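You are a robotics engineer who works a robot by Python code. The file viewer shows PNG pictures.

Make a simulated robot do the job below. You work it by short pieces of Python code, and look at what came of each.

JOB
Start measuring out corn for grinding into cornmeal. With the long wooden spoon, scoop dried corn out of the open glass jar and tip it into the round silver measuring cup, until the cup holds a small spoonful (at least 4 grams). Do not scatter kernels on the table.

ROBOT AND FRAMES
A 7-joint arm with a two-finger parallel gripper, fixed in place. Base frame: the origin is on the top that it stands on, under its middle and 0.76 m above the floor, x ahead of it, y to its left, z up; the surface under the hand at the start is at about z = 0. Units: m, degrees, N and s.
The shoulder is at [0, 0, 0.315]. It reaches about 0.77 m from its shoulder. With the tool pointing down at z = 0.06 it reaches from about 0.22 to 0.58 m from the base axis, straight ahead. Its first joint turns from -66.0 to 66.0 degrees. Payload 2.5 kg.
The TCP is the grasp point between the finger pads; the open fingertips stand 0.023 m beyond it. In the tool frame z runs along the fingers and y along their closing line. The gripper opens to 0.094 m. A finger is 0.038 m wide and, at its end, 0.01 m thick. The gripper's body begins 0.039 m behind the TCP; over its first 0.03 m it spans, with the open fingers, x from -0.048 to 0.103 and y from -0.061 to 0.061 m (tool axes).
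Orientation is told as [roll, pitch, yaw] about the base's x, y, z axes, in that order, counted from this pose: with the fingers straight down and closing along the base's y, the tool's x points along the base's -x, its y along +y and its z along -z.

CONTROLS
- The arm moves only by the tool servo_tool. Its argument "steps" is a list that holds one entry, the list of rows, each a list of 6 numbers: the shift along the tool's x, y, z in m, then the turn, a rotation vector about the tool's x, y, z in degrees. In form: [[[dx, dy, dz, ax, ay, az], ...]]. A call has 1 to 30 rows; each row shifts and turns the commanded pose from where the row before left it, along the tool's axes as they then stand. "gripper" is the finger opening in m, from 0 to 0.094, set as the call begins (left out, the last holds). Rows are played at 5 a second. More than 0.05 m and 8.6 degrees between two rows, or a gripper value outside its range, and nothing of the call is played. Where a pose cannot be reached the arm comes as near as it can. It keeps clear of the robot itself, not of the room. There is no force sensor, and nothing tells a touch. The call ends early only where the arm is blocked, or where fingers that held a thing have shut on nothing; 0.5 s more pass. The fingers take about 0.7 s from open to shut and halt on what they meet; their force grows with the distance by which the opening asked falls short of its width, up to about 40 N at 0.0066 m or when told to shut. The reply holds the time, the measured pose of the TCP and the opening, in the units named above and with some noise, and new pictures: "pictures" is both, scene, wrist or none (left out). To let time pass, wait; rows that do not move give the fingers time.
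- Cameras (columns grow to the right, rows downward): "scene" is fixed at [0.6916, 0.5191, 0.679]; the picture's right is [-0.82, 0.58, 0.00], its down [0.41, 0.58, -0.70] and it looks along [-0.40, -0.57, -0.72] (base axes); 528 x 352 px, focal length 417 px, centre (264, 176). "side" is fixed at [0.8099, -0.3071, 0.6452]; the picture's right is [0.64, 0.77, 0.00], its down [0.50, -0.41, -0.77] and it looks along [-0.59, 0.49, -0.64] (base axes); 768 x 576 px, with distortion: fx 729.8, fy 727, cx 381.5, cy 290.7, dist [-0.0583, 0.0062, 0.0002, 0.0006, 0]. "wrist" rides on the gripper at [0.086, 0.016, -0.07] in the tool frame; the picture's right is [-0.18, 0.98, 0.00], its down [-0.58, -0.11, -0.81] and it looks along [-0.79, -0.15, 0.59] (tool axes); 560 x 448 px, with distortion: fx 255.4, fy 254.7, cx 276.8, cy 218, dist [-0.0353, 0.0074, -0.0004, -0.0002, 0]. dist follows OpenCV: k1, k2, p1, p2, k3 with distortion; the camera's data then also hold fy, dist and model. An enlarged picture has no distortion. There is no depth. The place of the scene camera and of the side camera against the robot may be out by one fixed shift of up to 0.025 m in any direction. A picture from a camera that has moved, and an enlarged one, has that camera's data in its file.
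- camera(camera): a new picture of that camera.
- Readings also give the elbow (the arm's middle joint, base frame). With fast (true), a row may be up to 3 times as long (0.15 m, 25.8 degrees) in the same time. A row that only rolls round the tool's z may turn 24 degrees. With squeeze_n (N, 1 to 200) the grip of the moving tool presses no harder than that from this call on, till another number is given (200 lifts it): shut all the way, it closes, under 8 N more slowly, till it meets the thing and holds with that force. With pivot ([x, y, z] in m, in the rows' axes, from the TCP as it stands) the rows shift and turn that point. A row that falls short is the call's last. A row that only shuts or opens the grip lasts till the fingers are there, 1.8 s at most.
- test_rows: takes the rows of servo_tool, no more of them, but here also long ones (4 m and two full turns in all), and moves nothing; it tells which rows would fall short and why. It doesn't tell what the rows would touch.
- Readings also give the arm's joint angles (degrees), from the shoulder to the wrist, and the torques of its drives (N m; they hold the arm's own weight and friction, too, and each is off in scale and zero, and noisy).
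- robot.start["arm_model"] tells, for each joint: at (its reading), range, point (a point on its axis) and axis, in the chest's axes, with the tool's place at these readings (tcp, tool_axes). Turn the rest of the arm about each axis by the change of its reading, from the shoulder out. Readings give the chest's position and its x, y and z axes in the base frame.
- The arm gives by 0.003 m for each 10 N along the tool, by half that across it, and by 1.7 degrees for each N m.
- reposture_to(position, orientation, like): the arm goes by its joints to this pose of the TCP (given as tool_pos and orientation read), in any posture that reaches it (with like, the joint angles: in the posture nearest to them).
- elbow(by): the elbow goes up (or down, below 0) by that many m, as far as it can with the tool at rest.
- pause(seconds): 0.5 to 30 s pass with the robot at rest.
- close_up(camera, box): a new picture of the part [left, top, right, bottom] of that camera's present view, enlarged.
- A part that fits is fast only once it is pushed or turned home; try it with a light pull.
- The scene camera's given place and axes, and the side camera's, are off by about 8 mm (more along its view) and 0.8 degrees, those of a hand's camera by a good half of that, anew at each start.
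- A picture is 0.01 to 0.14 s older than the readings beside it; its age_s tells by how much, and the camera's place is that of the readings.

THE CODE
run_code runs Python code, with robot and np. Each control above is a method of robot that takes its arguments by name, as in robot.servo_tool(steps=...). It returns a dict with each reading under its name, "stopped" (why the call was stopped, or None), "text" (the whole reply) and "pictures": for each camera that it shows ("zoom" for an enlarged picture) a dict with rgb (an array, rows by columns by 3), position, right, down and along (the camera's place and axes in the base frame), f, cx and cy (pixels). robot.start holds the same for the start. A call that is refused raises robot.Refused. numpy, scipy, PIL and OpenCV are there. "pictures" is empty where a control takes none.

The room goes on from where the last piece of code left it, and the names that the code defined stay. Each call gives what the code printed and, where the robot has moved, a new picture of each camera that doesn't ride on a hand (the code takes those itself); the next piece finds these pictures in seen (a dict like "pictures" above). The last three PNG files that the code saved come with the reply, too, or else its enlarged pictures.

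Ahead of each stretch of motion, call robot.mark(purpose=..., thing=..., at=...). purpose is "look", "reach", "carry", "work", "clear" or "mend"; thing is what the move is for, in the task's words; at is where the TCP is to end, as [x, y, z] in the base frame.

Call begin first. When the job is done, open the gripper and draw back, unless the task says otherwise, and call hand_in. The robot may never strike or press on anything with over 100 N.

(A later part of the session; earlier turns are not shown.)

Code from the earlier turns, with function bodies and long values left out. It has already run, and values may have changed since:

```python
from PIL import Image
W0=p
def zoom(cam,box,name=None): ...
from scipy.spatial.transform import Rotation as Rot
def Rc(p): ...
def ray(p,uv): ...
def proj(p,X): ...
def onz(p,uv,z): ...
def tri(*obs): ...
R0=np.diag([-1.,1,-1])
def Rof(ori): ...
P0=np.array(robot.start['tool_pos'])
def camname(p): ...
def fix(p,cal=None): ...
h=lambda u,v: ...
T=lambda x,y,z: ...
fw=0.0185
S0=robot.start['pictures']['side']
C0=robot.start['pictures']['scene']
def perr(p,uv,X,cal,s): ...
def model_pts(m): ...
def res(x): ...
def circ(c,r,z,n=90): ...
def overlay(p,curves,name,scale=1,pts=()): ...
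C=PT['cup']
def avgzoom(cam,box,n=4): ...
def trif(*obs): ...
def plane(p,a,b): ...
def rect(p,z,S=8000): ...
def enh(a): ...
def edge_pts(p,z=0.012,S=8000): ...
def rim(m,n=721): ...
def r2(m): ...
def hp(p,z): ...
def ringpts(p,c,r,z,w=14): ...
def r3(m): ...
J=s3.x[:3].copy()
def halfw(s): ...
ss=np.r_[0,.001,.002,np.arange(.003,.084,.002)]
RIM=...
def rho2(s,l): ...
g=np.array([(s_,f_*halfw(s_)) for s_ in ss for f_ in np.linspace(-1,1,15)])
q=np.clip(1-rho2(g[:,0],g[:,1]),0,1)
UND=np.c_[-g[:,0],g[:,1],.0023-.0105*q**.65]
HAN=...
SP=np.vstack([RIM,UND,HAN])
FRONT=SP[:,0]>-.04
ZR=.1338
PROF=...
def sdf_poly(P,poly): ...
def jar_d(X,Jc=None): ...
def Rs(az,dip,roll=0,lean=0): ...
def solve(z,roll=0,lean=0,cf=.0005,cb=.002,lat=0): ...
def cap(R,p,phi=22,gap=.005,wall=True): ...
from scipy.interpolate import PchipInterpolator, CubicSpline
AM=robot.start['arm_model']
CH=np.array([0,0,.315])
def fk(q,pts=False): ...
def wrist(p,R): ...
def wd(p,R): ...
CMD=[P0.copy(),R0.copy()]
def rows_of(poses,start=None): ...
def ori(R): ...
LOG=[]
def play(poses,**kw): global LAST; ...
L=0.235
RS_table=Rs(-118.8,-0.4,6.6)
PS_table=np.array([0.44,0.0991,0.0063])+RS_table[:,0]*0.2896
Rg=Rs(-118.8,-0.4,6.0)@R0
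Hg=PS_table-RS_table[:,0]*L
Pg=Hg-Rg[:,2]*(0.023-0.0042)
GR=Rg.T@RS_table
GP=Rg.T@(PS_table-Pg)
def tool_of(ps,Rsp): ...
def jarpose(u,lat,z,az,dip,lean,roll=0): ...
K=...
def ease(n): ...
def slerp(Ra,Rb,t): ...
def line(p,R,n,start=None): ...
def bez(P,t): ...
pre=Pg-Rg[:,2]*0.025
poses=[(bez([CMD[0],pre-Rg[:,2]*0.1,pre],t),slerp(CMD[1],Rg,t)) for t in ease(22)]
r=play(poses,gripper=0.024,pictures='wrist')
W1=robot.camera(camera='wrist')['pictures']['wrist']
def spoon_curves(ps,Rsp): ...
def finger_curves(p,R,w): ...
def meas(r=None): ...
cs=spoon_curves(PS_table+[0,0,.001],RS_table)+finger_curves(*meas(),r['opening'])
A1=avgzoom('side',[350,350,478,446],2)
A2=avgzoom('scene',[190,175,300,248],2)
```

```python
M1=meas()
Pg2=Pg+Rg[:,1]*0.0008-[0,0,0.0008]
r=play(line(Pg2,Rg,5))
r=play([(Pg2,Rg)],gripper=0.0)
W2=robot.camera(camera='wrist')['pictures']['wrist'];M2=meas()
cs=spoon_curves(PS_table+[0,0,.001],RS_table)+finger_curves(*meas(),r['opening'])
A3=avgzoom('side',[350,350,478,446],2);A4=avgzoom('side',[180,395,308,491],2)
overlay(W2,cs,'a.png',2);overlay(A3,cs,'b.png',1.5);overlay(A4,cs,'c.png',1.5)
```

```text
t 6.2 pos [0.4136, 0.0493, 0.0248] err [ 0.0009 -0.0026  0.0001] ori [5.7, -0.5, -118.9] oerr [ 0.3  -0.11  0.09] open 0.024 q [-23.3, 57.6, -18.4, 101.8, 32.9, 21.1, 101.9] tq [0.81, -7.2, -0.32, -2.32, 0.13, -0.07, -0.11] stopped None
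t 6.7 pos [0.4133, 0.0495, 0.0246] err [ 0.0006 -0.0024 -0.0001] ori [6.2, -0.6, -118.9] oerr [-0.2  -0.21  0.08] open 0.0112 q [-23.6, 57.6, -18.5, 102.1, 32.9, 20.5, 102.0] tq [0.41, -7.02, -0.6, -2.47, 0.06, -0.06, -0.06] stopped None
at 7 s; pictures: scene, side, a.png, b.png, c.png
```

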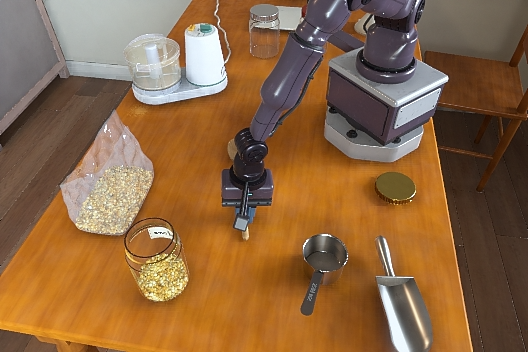

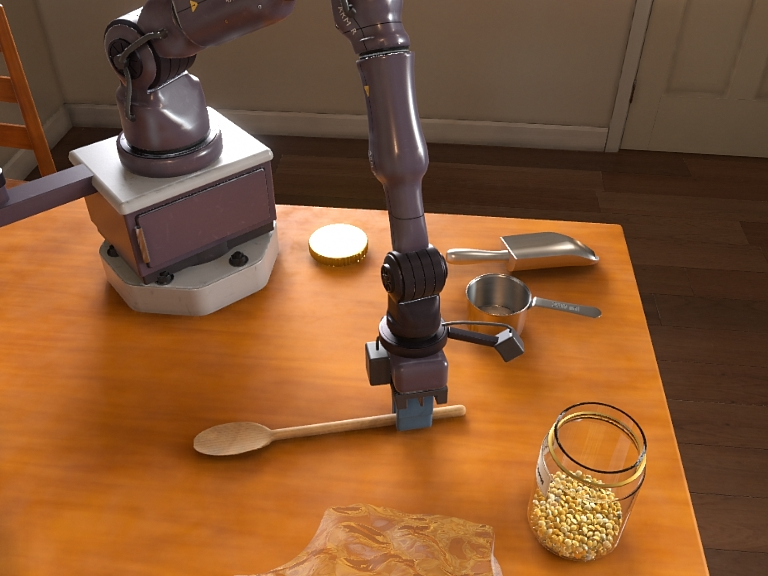

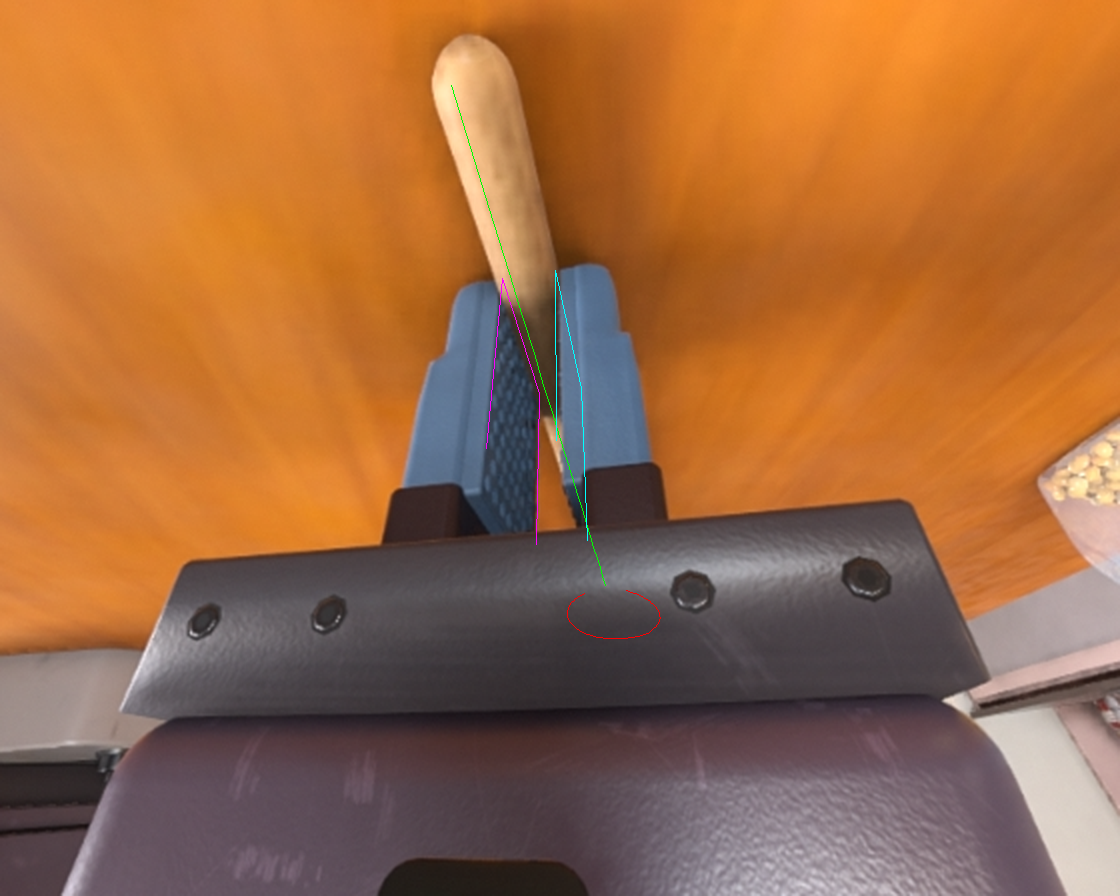

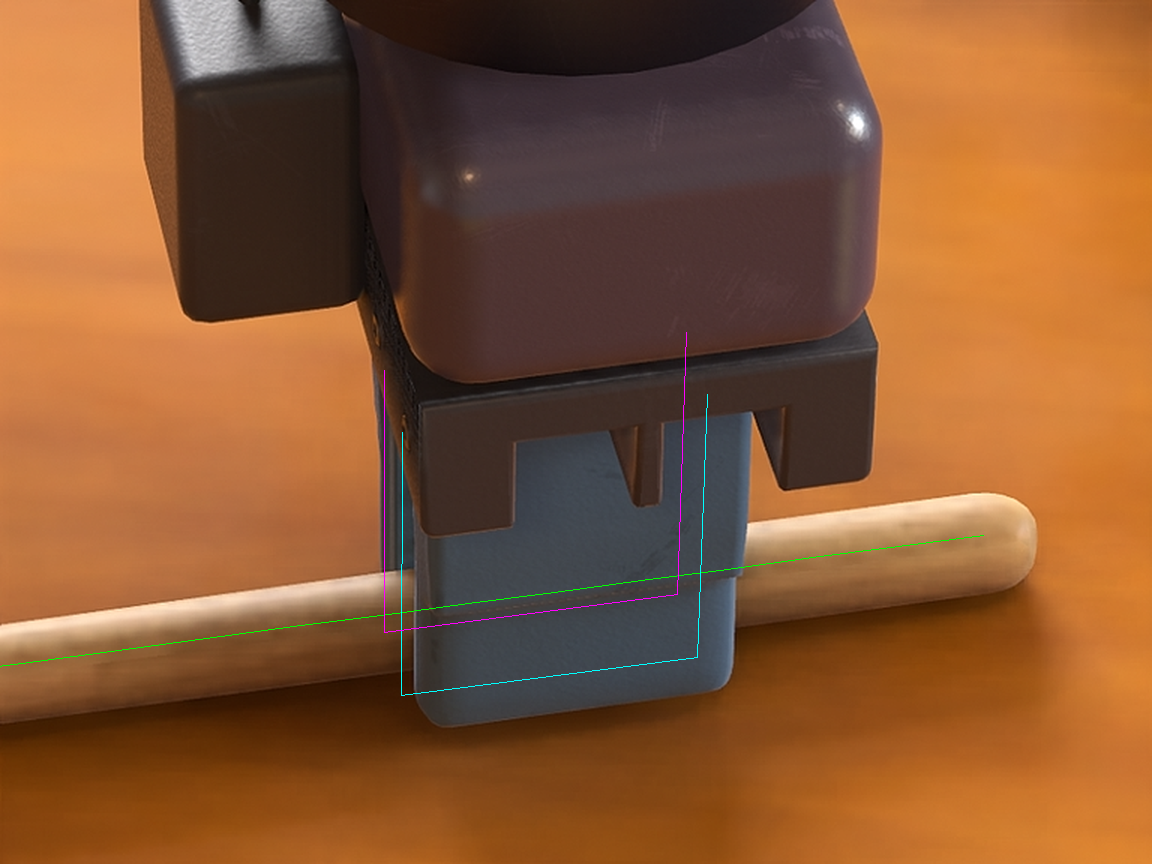

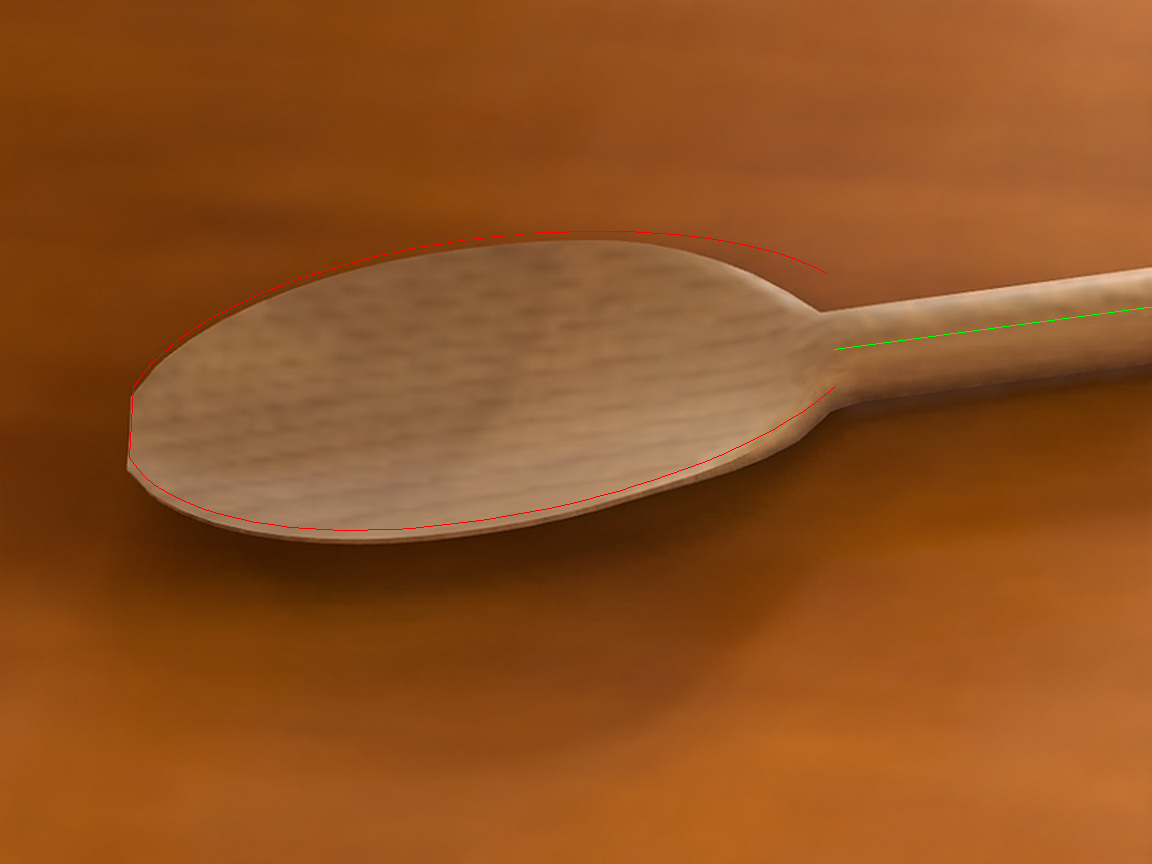

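```python
Pm,Rm=M2
GR=Rm.T@Rs(-118.85,-0.4,6.3);GP=np.array([-0.2333,0,0.0181])
def spoon_of(p,R): return p+R@GP,R@GR
def jarsp(u,lat,z,az,dip,lean,roll=0): return J*[1,1,0]+Rs(az,0)@[u,lat,z],Rs(az,dip,roll,lean)
def check(poses,verbose=True):
    out=[]
    for p,R in poses:
        ps,S=spoon_of(p,R);X=SP@S.T+ps;d=jar_d(X);out.append([*ps,d[FRONT].min(),d[~FRONT].min(),X[:,2].min(),wd(p,R)])
    out=np.array(out)
    if verbose: print(out)
    return out
ENTRY=(0.02,0,.155,-70,15,6)
a,Sa=spoon_of(*CMD);b,Sb=jarsp(*ENTRY)
poses=[tool_of(bez([a,a+[0,0,.14],a*.45+b*.55+[0,0.02,.09],b],t),slerp(Sa,Sb,t*t*(3-2*t))) for t in ease(20)]
o=check(poses)
print(robot.test_rows(steps=[rows_of(poses)])['text'])
assert o[:,3:5].min()>.01
robot.mark(purpose='carry',thing='long wooden spoon',at=poses[-1][0].tolist())
r=play(poses)
def box_around(cam,X,w):
    p=S0 if cam=='side' else C0;u,v=proj(fix(p),X)[0];H,W=p['rgb'].shape[:2];hh=w*H/W
    u=np.clip(u,w/2,W-w/2);v=np.clip(v,hh/2,H-hh/2)
    return [int(round(a)) for a in (u-w/2,v-hh/2,u+w/2,v+hh/2)]
def look(ws=150,wc=100,X=None,extra=[],n=2,ov=True):
    ps,S=spoon_of(*meas());X=ps-S[:,0]*.035 if X is None else X
    a=avgzoom('side',box_around('side',X,ws),n);b=avgzoom('scene',box_around('scene',X,wc),n)
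    cs=(spoon_curves(ps,S)+[circ(J,.0377,J[2])]+extra) if ov else []
    overlay(a,cs,'a.png',1.5);overlay(b,cs,'b.png',2);return a,b
V3=look(170,120);M3=meas()
W3=robot.camera(camera='wrist')['pictures']['wrist'];overlay(W3,spoon_curves(*spoon_of(*meas()))+[circ(J,.0377,J[2])],'c.png',2)
```

```text
[[ 0.302  -0.1535  0.0113  0.3031  0.1748  0.0028  0.4191]
 [ 0.3023 -0.1532  0.0198  0.3026  0.1746  0.0113  0.4168]
 [ 0.3038 -0.152   0.0326  0.3006  0.1738  0.0242  0.4137]
 [ 0.3073 -0.1491  0.0485  0.296   0.1718  0.0403  0.4104]
 [ 0.3139 -0.1438  0.0661  0.2874  0.1684  0.0583  0.4079]
 [ 0.3242 -0.1355  0.0843  0.2741  0.1637  0.077   0.4069]
 [ 0.3387 -0.1239  0.1018  0.2556  0.1584  0.0953  0.4083]
 [ 0.3575 -0.1091  0.1179  0.2331  0.1553  0.1123  0.4126]
 [ 0.3804 -0.0914  0.1318  0.2074  0.1543  0.1271  0.4202]
 [ 0.4065 -0.0714  0.1431  0.179   0.1517  0.1393  0.4309]
 [ 0.4351 -0.0502  0.1517  0.1479  0.1402  0.1486  0.4448]
 [ 0.4649 -0.0285  0.1576  0.1161  0.1125  0.1551  0.4614]
 [ 0.4947 -0.0074  0.161   0.0862  0.0853  0.1589  0.4802]
 [ 0.5233  0.0123  0.1623  0.0599  0.0599  0.1605  0.5005]
 [ 0.5496  0.0297  0.162   0.0399  0.0413  0.1604  0.5213]
 [ 0.5726  0.0444  0.1606  0.0278  0.0312  0.1592  0.5413]
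 [ 0.5915  0.0561  0.1588  0.0236  0.0273  0.1573  0.5592]
 [ 0.6057  0.0646  0.1569  0.0242  0.0265  0.1555  0.5737]
 [ 0.6146  0.0698  0.1555  0.0265  0.0268  0.1541  0.5832]
 [ 0.6177  0.0716  0.155   0.027   0.0266  0.1536  0.5866]]
every row is in reach
t 11.2 pos [0.5341, 0.275, 0.2305] err [-0.0006 -0.0015 -0.0012] ori [6.1, 14.8, -68.5] oerr [-0.02  0.08  0.06] open 0.0112 q [-26.2, 63.5, -9.4, 37.7, 24.0, 73.8, 86.0] tq [0.59, -9.91, 0.55, -5.83, 0.38, -0.08, -0.07] stopped None
at 11 s; pictures: scene, side, a.png, b.png, c.png
```

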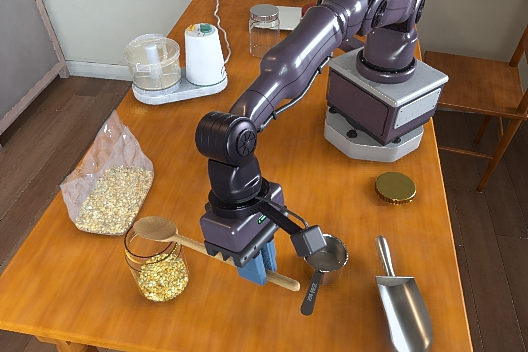

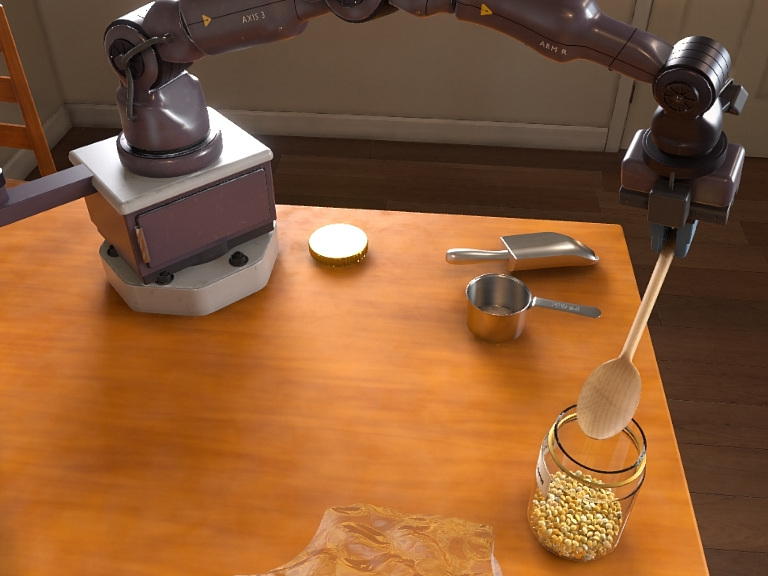

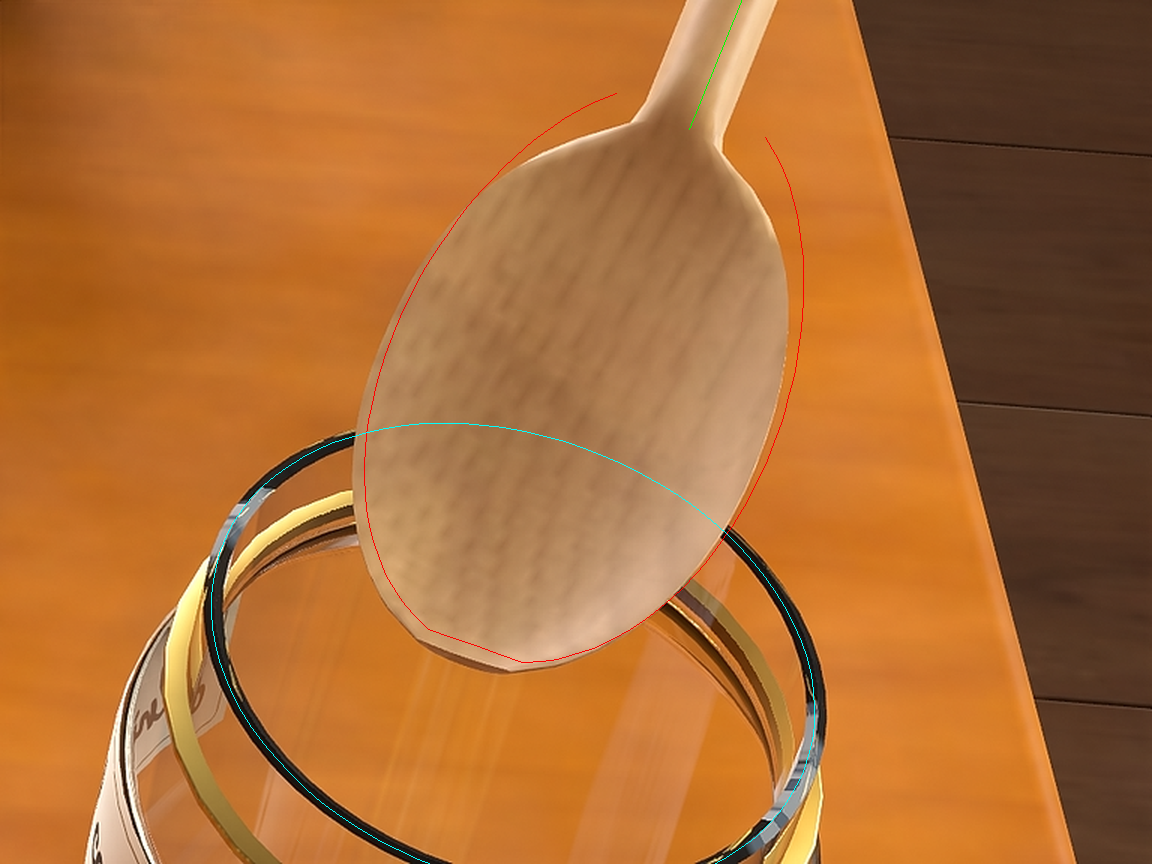

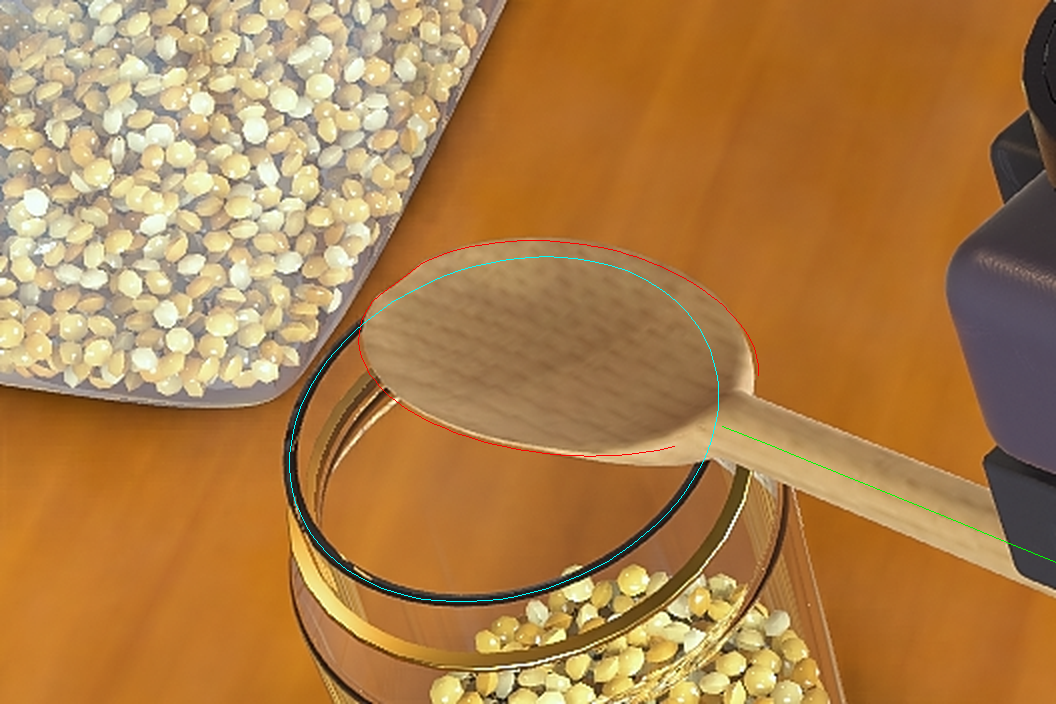

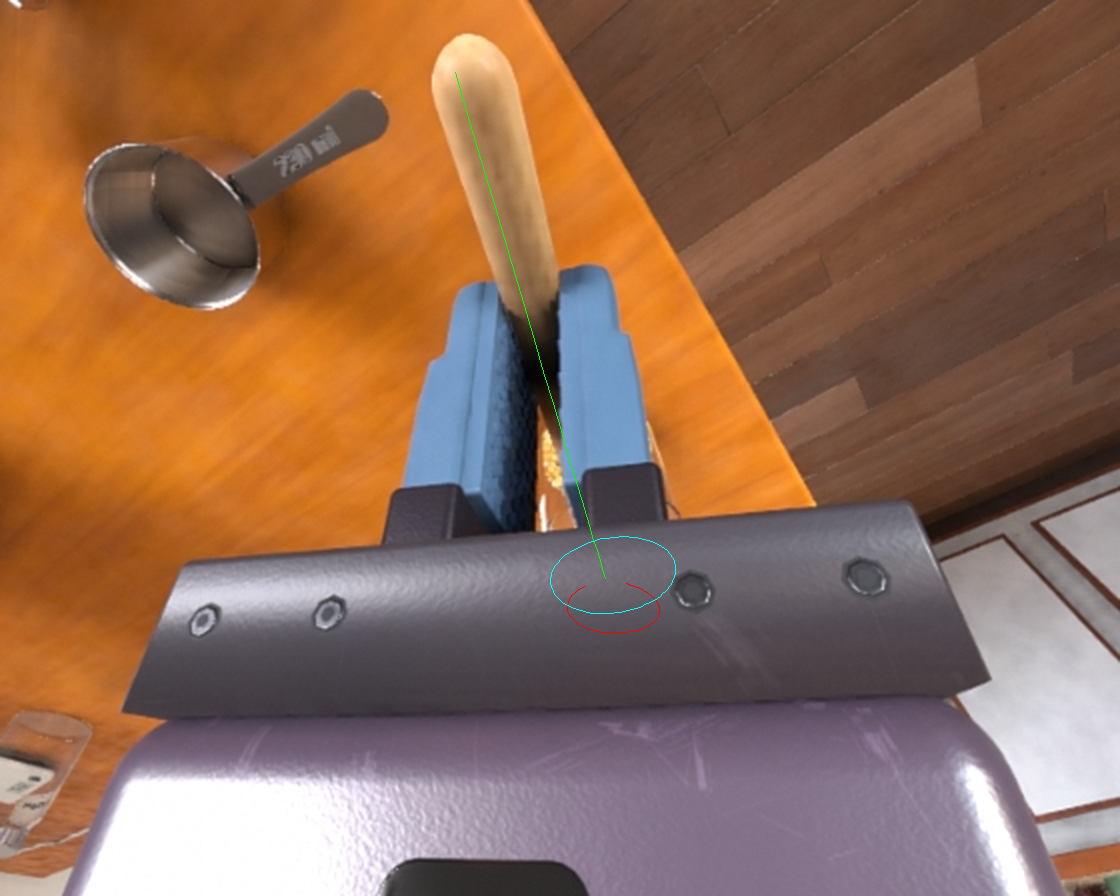

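```python
g15=lambda u,v:((u+.5)/1.5-.5,(v+.5)/1.5-.5)
A_,ea=trif((V3[0],g15(418,639)),(V3[1],h(420,263)));B_,eb=trif((V3[0],g15(512,669)),(V3[1],h(372,299)))
ps,S=spoon_of(*M3);print(S.T@(A_-ps),S.T@(B_-ps),ea,eb)
for i in range(3):
    r=robot.camera(camera='scene');print({k:v for k,v in r.items() if k not in('pictures','text')})
print(fk(LAST['joint angles'])[0],CMD[0])
q=fix(W3);print([round(np.linalg.norm(onz(q,h(*uv),.0525)[:2]-C[:2]),4) for uv in [(84,195),(125,143),(190,160),(260,262),(205,309),(130,280)]])
# table of wall-following poses
TAB={}
for z in [.012,.02,.03,.04,.05,.06,.07,.08,.088,.095,.1,.104,.108,.112,.116,.12,.125,.13]:
    u,d=solve(z,0,6,lat=-.002);TAB[z]=(u,d);print(z,round(u,4),round(d,1),round(cap(Rs(0,d,0,6),np.array([u,-.002,z])),1),[round(wd(*tool_of(*jarsp(u,-.002,z,az,d,6))),4) for az in (-90,-85,-80,-75,-70)])
```

```text
[ 0.0015 -0.0063  0.0027] [0.0012 0.0051 0.0029] [0.0003 0.0003] [0.0002 0.0002]
{'stopped': None, 'taken': ''}
{'stopped': None, 'taken': ''}
{'stopped': None, 'taken': ''}
[0.5343 0.275  0.2308] [0.5347 0.2765 0.2317]
[np.float64(0.0359), np.float64(0.0376), np.float64(0.0382), np.float64(0.043), np.float64(0.0423), np.float64(0.0396)]
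0.012 0.0381 63.3 7.9 [np.float64(0.5788), np.float64(0.5878), np.float64(0.5969), np.float64(0.6061), np.float64(0.6154)]
0.02 0.0381 61.5 7.1 [np.float64(0.5784), np.float64(0.5866), np.float64(0.5949), np.float64(0.6034), np.float64(0.6119)]
0.03 0.0382 59.1 7.7 [np.float64(0.5784), np.float64(0.5854), np.float64(0.5926), np.float64(0.6), np.float64(0.6075)]
0.04 0.0383 56.3 6.6 [np.float64(0.579), np.float64(0.5847), np.float64(0.5906), np.float64(0.5967), np.float64(0.603)]
0.05 0.0384 53.2 5.6 [np.float64(0.5804), np.float64(0.5846), np.float64(0.589), np.float64(0.5937), np.float64(0.5985)]
0.06 0.0385 49.6 5.3 [np.float64(0.5827), np.float64(0.5852), np.float64(0.5879), np.float64(0.5908), np.float64(0.594)]
0.07 0.0387 45.5 4.7 [np.float64(0.5861), np.float64(0.5866), np.float64(0.5874), np.float64(0.5884), np.float64(0.5897)]
0.08 0.0235 80 0.0 [np.float64(0.5876), np.float64(0.6025), np.float64(0.6173), np.float64(0.632), np.float64(0.6464)]
0.088 0.039 36.6 3.6 [np.float64(0.596), np.float64(0.5924), np.float64(0.589), np.float64(0.5858), np.float64(0.5829)]
0.095 0.0392 32.6 7.1 [np.float64(0.6013), np.float64(0.5959), np.float64(0.5907), np.float64(0.5857), np.float64(0.581)]
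0.1 0.0387 29.7 13.9 [np.float64(0.6055), np.float64(0.5988), np.float64(0.5924), np.float64(0.5861), np.float64(0.58)]
0.104 0.0368 27.8 12.0 [np.float64(0.6089), np.float64(0.6014), np.float64(0.5939), np.float64(0.5866), np.float64(0.5795)]
0.108 0.0349 25.8 9.4 [np.float64(0.6127), np.float64(0.6042), np.float64(0.5957), np.float64(0.5874), np.float64(0.5792)]
0.112 0.0336 23.6 10.1 [np.float64(0.6167), np.float64(0.6072), np.float64(0.5977), np.float64(0.5884), np.float64(0.5792)]
0.116 0.0338 20.7 14.7 [np.float64(0.6214), np.float64(0.6108), np.float64(0.6002), np.float64(0.5897), np.float64(0.5793)]
0.12 0.034 17.6 18.2 [np.float64(0.6266), np.float64(0.6149), np.float64(0.6032), np.float64(0.5914), np.float64(0.5798)]
0.125 0.0342 13.6 20.5 [np.float64(0.6334), np.float64(0.6204), np.float64(0.6072), np.float64(0.5941), np.float64(0.5809)]
0.13 0.0344 9.4 21.4 [np.float64(0.6405), np.float64(0.6262), np.float64(0.6118), np.float64(0.5972), np.float64(0.5827)]
at 11 s; pictures: none, as the robot has not moved
```

```python
GP=GP+GR@np.array([.00135,-.0006,-.0005])
TAB[.08]=(.0388,40.8)
def path(keys,times,n,f=None,ramp=(.25,.25)):
    f=f or (lambda *k:tool_of(*jarsp(*k)))
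    P=PchipInterpolator(np.array(times,float)/times[-1],np.array(keys,float))
    t=np.linspace(0,1,2001);sm=lambda x:np.clip(x,0,1)**2*(3-2*np.clip(x,0,1))
    v=sm(t/ramp[0])*sm((1-t)/ramp[1]);c=np.cumsum(v);c/=c[-1]
    return [f(*P(np.interp(i/n,t,c))) for i in range(1,n+1)]
def blend(poses,first,k=6):
    # fade out the difference between the present commanded pose and the path's nominal start
    dp=CMD[0]-first[0];dr=Rot.from_matrix(CMD[1]@first[1].T).as_rotvec();out=[]
    for i,(p,R) in enumerate(poses):
        t=min((i+1)/k,1);w=1-t*t*(3-2*t);out.append((p+dp*w,Rot.from_rotvec(dr*w).as_matrix()@R))
    return out
CMD[0]=meas()[0]
KIN=[ENTRY,(0.02,0,.125,-74,29,6),(0.015,0,.09,-82,49,6.5),(0.005,0,.06,-88,67,6.5),(-.005,0,.036,-92,78,6)]
poses=blend(path(KIN,[0,1,2.2,3.3,4.1],20),tool_of(*jarsp(*KIN[0])))
o=check(poses);print(robot.test_rows(steps=[rows_of(poses)])['text'])
assert o[:,3:5].min()>.003
robot.mark(purpose='work',thing='dried corn in the open glass jar',at=poses[-1][0].tolist())
r=play(poses)
V4=look(200,130,X=J*[1,1,.55]);M4=meas()
```

```text
[[0.6171 0.069  0.1528 0.0238 0.0251 0.1514 0.5855]
 [0.6171 0.0695 0.1513 0.0228 0.0243 0.1502 0.586 ]
 [0.6172 0.0701 0.1477 0.0204 0.0221 0.1469 0.5868]
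 [0.6171 0.0707 0.1417 0.0169 0.0188 0.1413 0.588 ]
 [0.6168 0.0711 0.1342 0.0142 0.0149 0.1342 0.5894]
 [0.6165 0.0712 0.1262 0.0118 0.0112 0.1265 0.5905]
 [0.6159 0.0713 0.1182 0.009  0.0079 0.1186 0.5913]
 [0.615  0.0721 0.1101 0.0078 0.005  0.1105 0.5915]
 [0.6142 0.0733 0.1021 0.0078 0.0028 0.1025 0.5909]
 [0.6133 0.0747 0.0942 0.0078 0.0014 0.0946 0.5898]
 [0.6127 0.0763 0.0865 0.0078 0.0006 0.0868 0.5886]
 [0.6121 0.0784 0.0791 0.0084 0.0009 0.0794 0.5873]
 [0.6116 0.081  0.0718 0.0108 0.0017 0.072  0.5857]
 [0.6112 0.0838 0.0644 0.0134 0.0024 0.0645 0.584 ]
 [0.611  0.0867 0.0566 0.0132 0.0024 0.0566 0.5824]
 [0.6109 0.0898 0.0488 0.013  0.0024 0.0487 0.5814]
 [0.6109 0.0926 0.0424 0.0128 0.0025 0.0422 0.5809]
 [0.611  0.0944 0.0382 0.0126 0.0027 0.038  0.5807]
 [0.611  0.0953 0.0363 0.0125 0.0028 0.0361 0.5806]
 [0.611  0.0954 0.036  0.0125 0.0028 0.0358 0.5806]]
every row is in reach
Traceback (most recent call last):
  File "code22", line 20, in <module>
    assert o[:,3:5].min()>.003
           ^^^^^^^^^^^^^^^^^^^
AssertionError
at 11 s; pictures: scene, side
```

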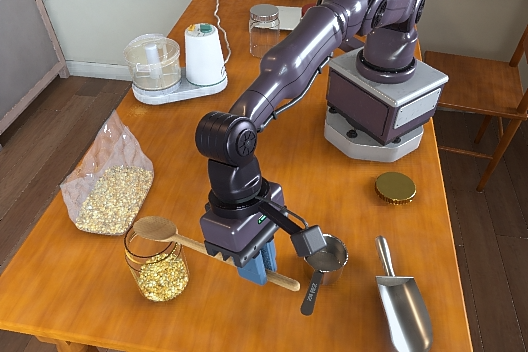

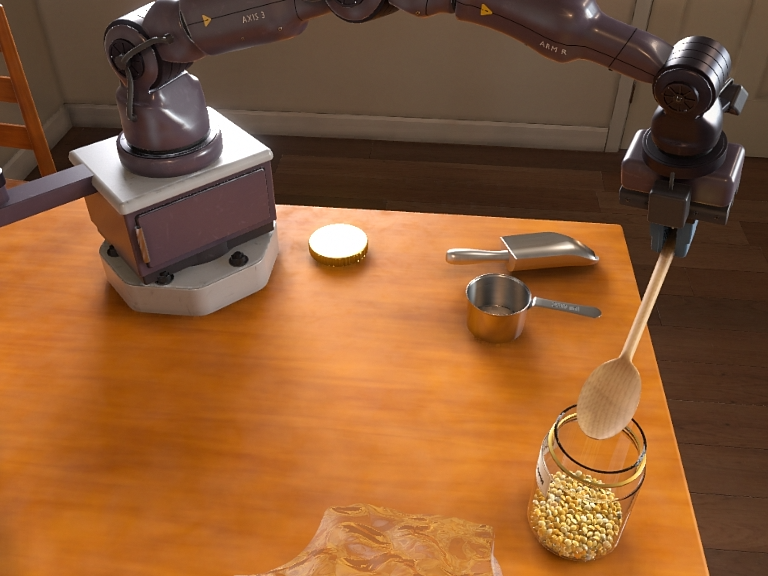

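```python
KIN=[ENTRY,(0.021,0,.125,-75,31,6.5),(0.021,.001,.09,-83,51,6.5),(0.011,.001,.06,-88,67.5,6.5),(-.003,.001,.036,-92,79,6)]
poses=blend(path(KIN,[0,1,2.2,3.3,4.1],20),tool_of(*jarsp(*KIN[0])))
o=check(poses);print(robot.test_rows(steps=[rows_of(poses)])['text'])
assert o[:,3:5].min()>.005
robot.mark(purpose='work',thing='dried corn in the open glass jar',at=poses[-1][0].tolist())
r=play(poses)
V4=look(200,130,X=J*[1,1,.55]);M4=meas()
```

```text
[[0.6171 0.069  0.1528 0.0237 0.0251 0.1515 0.5855]
 [0.6171 0.0694 0.1513 0.0228 0.0244 0.1502 0.586 ]
 [0.6172 0.0698 0.1477 0.0202 0.0227 0.1469 0.5868]
 [0.6171 0.0701 0.1417 0.0164 0.0198 0.1415 0.5877]
 [0.6168 0.0702 0.1342 0.0133 0.0163 0.1343 0.5887]
 [0.6164 0.0701 0.1262 0.0129 0.0127 0.1265 0.5896]
 [0.6159 0.07   0.1182 0.0101 0.0098 0.1186 0.5905]
 [0.6155 0.0699 0.1101 0.009  0.0078 0.1105 0.5912]
 [0.6151 0.0698 0.1021 0.0096 0.0069 0.1025 0.5913]
 [0.6147 0.0697 0.0942 0.01   0.0067 0.0945 0.5907]
 [0.6142 0.0698 0.0865 0.01   0.007  0.0868 0.5894]
 [0.6136 0.0714 0.0791 0.01   0.0074 0.0793 0.588 ]
 [0.613  0.0742 0.0718 0.0123 0.0078 0.072  0.5867]
 [0.6125 0.0775 0.0644 0.0151 0.008  0.0644 0.5853]
 [0.6121 0.081  0.0566 0.0153 0.0081 0.0566 0.5838]
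 [0.6119 0.0852 0.0488 0.0151 0.0077 0.0487 0.5829]
 [0.6119 0.0892 0.0424 0.0148 0.0071 0.0422 0.5825]
 [0.6119 0.0919 0.0382 0.0145 0.0067 0.038  0.5823]
 [0.612  0.0932 0.0363 0.0143 0.0066 0.0361 0.5822]
 [0.612  0.0934 0.036  0.0143 0.0066 0.0358 0.5822]]
every row is in reach
t 15.5 pos [0.59, 0.1231, 0.2693] err [0.0008 0.0016 0.0007] ori [28.2, 77.4, -64.1] oerr [0.19 0.09 0.  ] open 0.0112 q [11.0, 72.5, 19.8, 39.6, 61.1, 81.4, 65.2] tq [0.2, -9.48, 1.95, -5.52, 1.19, 0.36, -0.05] stopped None
at 16 s; pictures: scene, side, a.png, b.png
```

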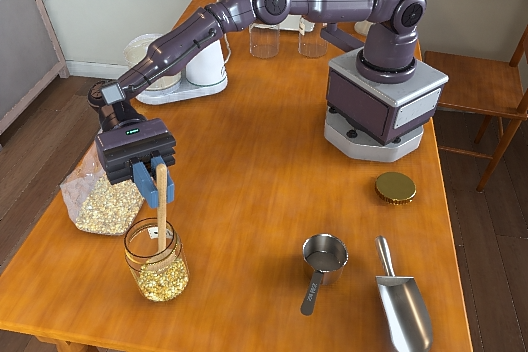

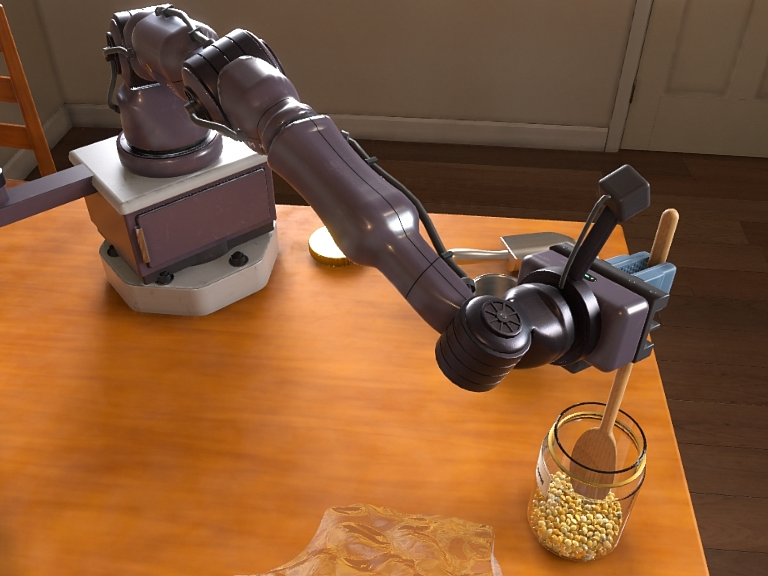

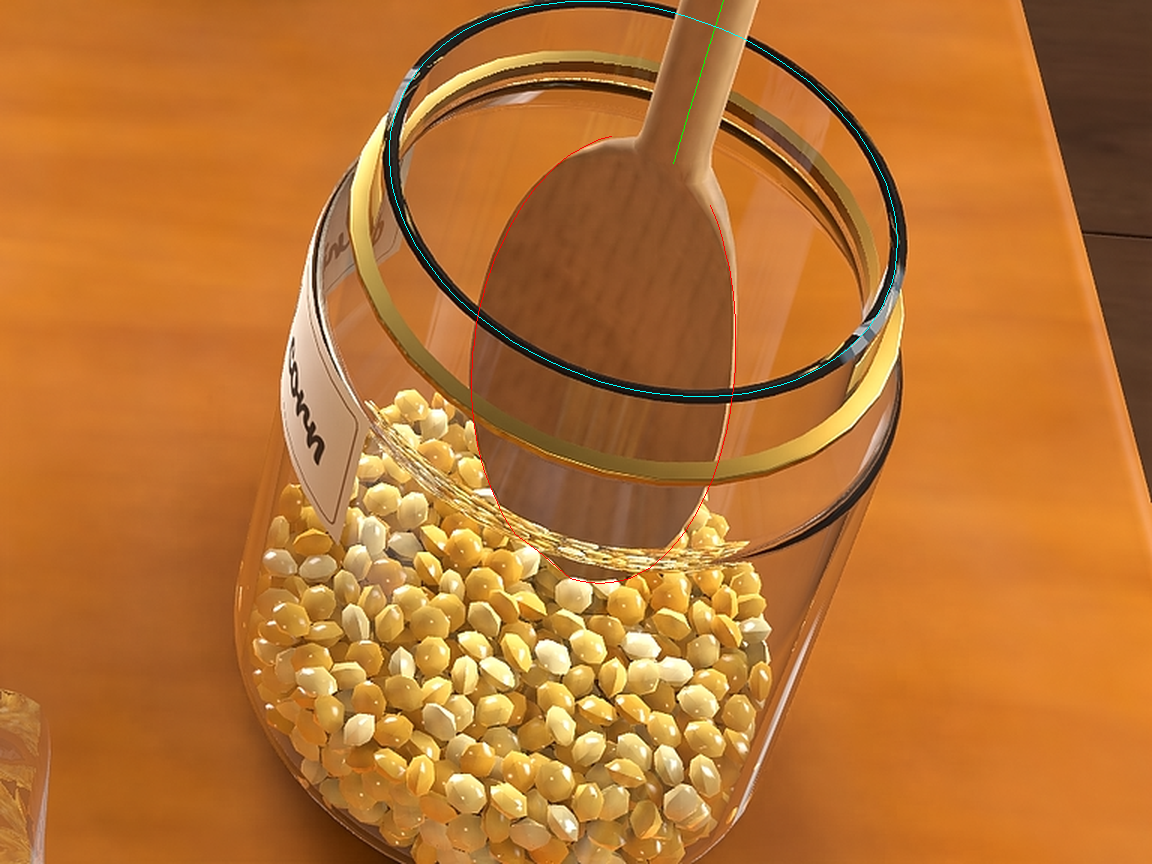

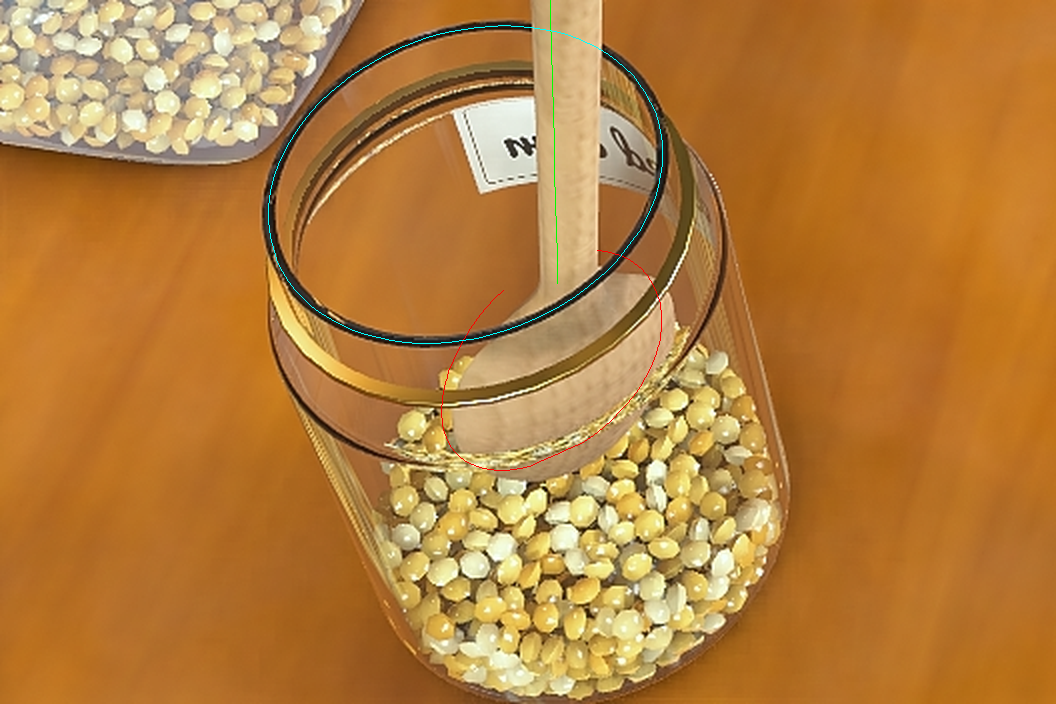

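```python
CMD[0]=CMD[0]+np.array([.0006,.0015,.0012])
def hand_pts(p,R): return [p+R@np.array([sx*.0258,y,-.0475]) for sx in (1,) for y in (-.039,-.0214,.0214,.039)]
def handlook():
    p,R=meas();cs=spoon_curves(*spoon_of(p,R))+finger_curves(p,R,.0112)
    a=avgzoom('side',box_around('side',p,260),2);b=avgzoom('scene',box_around('scene',p,170),2)
    overlay(a,cs,'a.png',1.5,hand_pts(p,R));overlay(b,cs,'b.png',2,hand_pts(p,R))
    w=robot.camera(camera='wrist')['pictures']['wrist'];overlay(w,cs,'c.png',2);return a,b,w
HL=handlook()
p,R=meas();print(p+R@[.086,.016,-.07],HL[2]['position'],M3[0]+M3[1]@[.086,.016,-.07],W3['position'])
```

```text
[0.5943 0.0709 0.3683] [0.5954 0.0701 0.3704] [0.5182 0.3385 0.3214] [0.5192 0.3382 0.3238]
at 16 s; pictures: a.png, b.png, c.png
```

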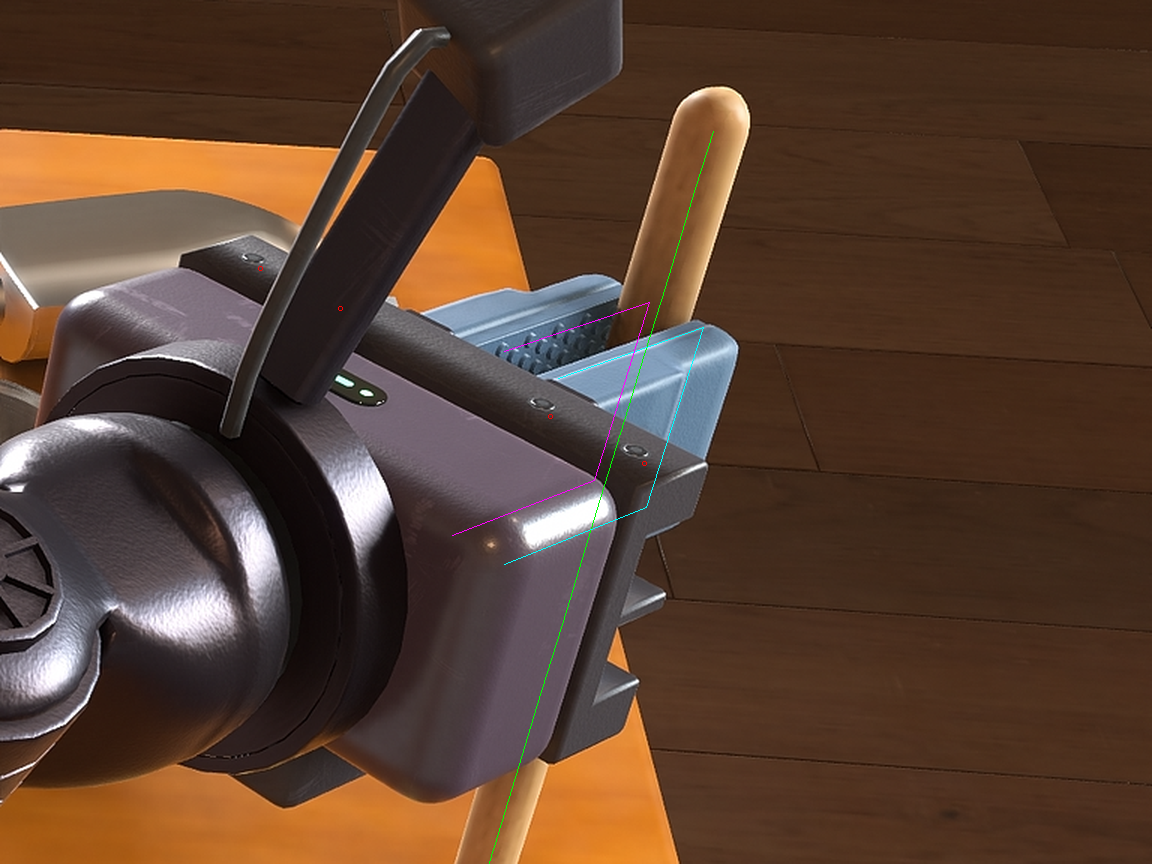

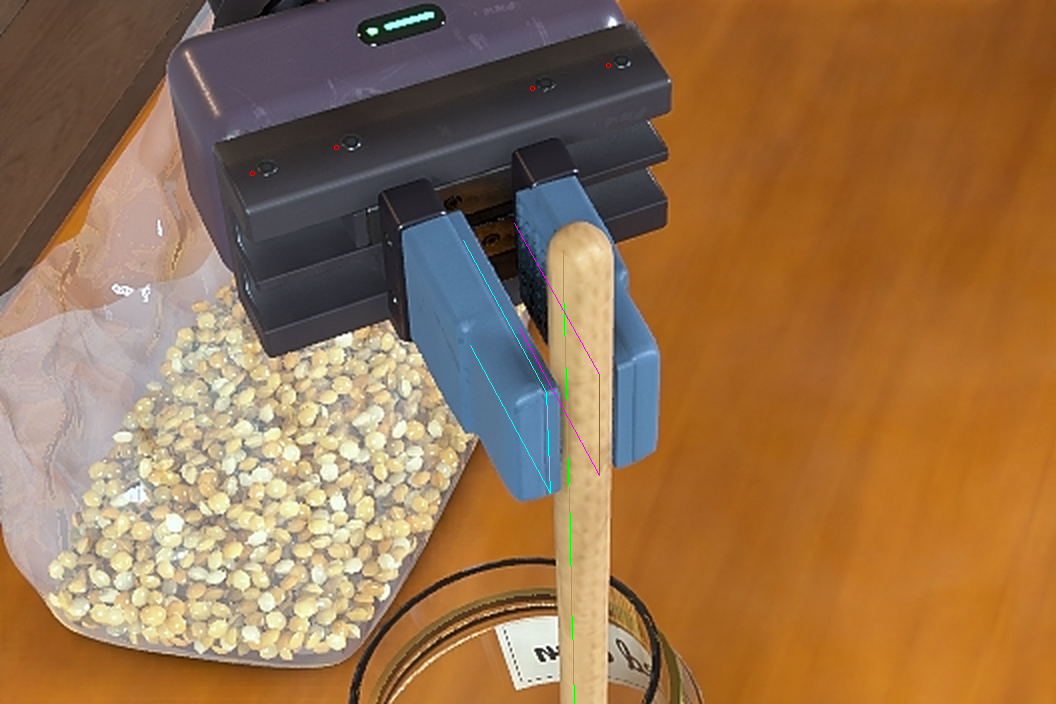

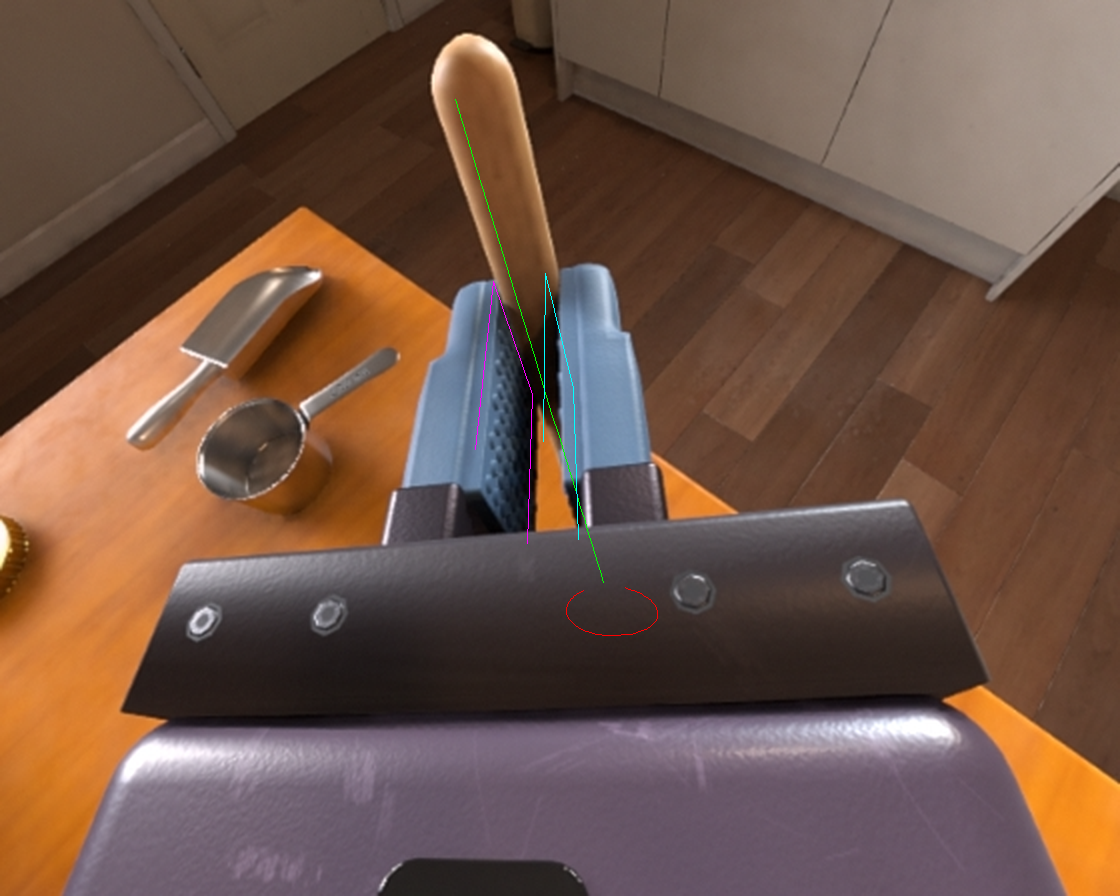

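```python
def wpose(n=6):
    ws=[robot.camera(camera='wrist')['pictures']['wrist'] for _ in range(n)]
    P=np.array([w['position'] for w in ws]);return P.mean(0),Rot.from_matrix(np.array([Rc(w) for w in ws])).mean().as_matrix(),P.std(0)
WT_p=R0.T@(W0['position']-P0);WT_R=R0.T@Rc(W0);print(WT_p)
def meas2(n=4):
    p,R,sd=wpose(n);Rt=R@WT_R.T;Rt=Rot.from_matrix(Rt).as_matrix();return p-Rt@WT_p,Rt
print(wpose()[2],meas2()[0],M4[0],CMD[0])
def axis_off(va,la,ra,vb,lb,rb,pose,ss=(0,.1,.15)):
    ps,S=spoon_of(*pose);pls=[(plane(va,*la),plane(va,*ra)),(plane(vb,*lb),plane(vb,*rb))]
    for s_ in ss:
        X0=ps-S[:,0]*s_;A=[S[:,0]];b=[S[:,0]@X0]
        for p1,p2 in pls:
            n=p1[0]+p2[0];A.append(n);b.append(n@p1[1])
        print(s_,np.linalg.solve(A,b)-X0)
axis_off(V4[0],(g15(677,0),g15(647,110)),(g15(757,0),g15(716,140)),V4[1],(h(531,0),h(540,270)),(h(604,0),h(598,250)),CMD)
hp_=hand_pts(*CMD)
for X,a,b in [(hp_[0],(253,258),(622,62)),(hp_[2],(542,404),(351,143)),(hp_[3],(635,450),(267,168))]:
    Y,e=trif((HL[0],g15(*a)),(HL[1],h(*b)));print(Y-X,e)
Y,e=trif((HL[0],g15(712,125)),(HL[1],h(581,255)));ps,S=spoon_of(*CMD);print('end',Y-(ps-S[:,0]*.2896),e)
```

```text
[ 0.0865  0.0148 -0.0707]
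[0. 0. 0.] [0.5924 0.1227 0.2708] [0.59   0.1231 0.2693] [0.5898 0.123  0.2698]
0 [-0.0002  0.0032 -0.0007]
0.1 [-0.0015  0.002  -0.0006]
0.15 [-0.0022  0.0015 -0.0005]
[-0.0024  0.0008 -0.0002] [0.0001 0.0001]
[-0.0023  0.0011 -0.0001] [0.0002 0.0002]
[-0.0024  0.0012  0.0001] [0.0001 0.0001]
end [-0.002   0.0026 -0.0011] [0.0004 0.0004]
at 16 s; pictures: none, as the robot has not moved
```

```python
KSW=[KIN[-1],(-.003,.001,.022,-92,79.5,6),(0.002,.001,.0125,-92,78,6),(.014,0,.0105,-91,73.5,6),(.027,-.001,.011,-90,69,6),(.0375,-.002,.0135,-89,64.3,6)]
poses=blend(path(KSW,[0,1,1.9,2.9,4,5],19,ramp=(.15,.25)),tool_of(*jarsp(*KSW[0])))
o=check(poses);print(robot.test_rows(steps=[rows_of(poses)])['text'])
assert o[:,4].min()>.003
robot.mark(purpose='work',thing='dried corn in the open glass jar',at=poses[-1][0].tolist())
r=play(poses)
V5=look(230,130,X=J*[1,1,.47]);M5=meas()
Image.fromarray(avgzoom('side',[515,470,643,566],2)['rgb']).resize((1152,864),Image.LANCZOS).save('c.png')
```

```text
[[0.6125 0.0948 0.0366 0.0144 0.0057 0.0364 0.5827]
 [0.6124 0.0945 0.0336 0.0144 0.0056 0.0334 0.5827]
 [0.6123 0.0941 0.0288 0.0144 0.0052 0.0286 0.5829]
 [0.6121 0.0938 0.0242 0.0144 0.0046 0.0239 0.583 ]
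 [0.612  0.0932 0.0198 0.0145 0.004  0.0196 0.5831]
 [0.6119 0.0913 0.0156 0.0104 0.0037 0.0154 0.5831]
 [0.6118 0.0889 0.0128 0.0076 0.0038 0.0126 0.5829]
 [0.6116 0.0858 0.0117 0.0065 0.004  0.0115 0.5826]
 [0.6111 0.0817 0.0109 0.0058 0.0041 0.0108 0.5825]
 [0.6107 0.0774 0.0105 0.0054 0.0041 0.0104 0.5823]
 [0.6104 0.0734 0.0105 0.0055 0.0045 0.0105 0.5822]
 [0.6102 0.0694 0.0107 0.0056 0.005  0.0106 0.5821]
 [0.61   0.0656 0.0109 0.0059 0.0053 0.0109 0.5819]
 [0.6098 0.0619 0.0112 0.0062 0.0053 0.0112 0.5818]
 [0.6097 0.0584 0.0118 0.0057 0.0051 0.0119 0.5816]
 [0.6096 0.0556 0.0126 0.0034 0.0048 0.0127 0.5815]
 [0.6095 0.0538 0.0132 0.0018 0.0046 0.0133 0.5814]
 [0.6095 0.053  0.0135 0.0011 0.0044 0.0136 0.5813]
 [0.6095 0.0529 0.0135 0.001  0.0044 0.0136 0.5813]]
every row is in reach
t 19.7 pos [0.5844, 0.1384, 0.2309] err [-0.0015  0.0001 -0.0007] ori [13.9, 64.0, -76.6] oerr [-0.25  0.55 -0.01] open 0.0113 q [6.5, 70.9, 13.8, 41.3, 53.8, 76.9, 66.0] tq [0.94, -9.87, 1.2, -5.15, 0.7, 0.17, 0.05] stopped None
at 22 s; pictures: scene, side, a.png, b.png, c.png
```

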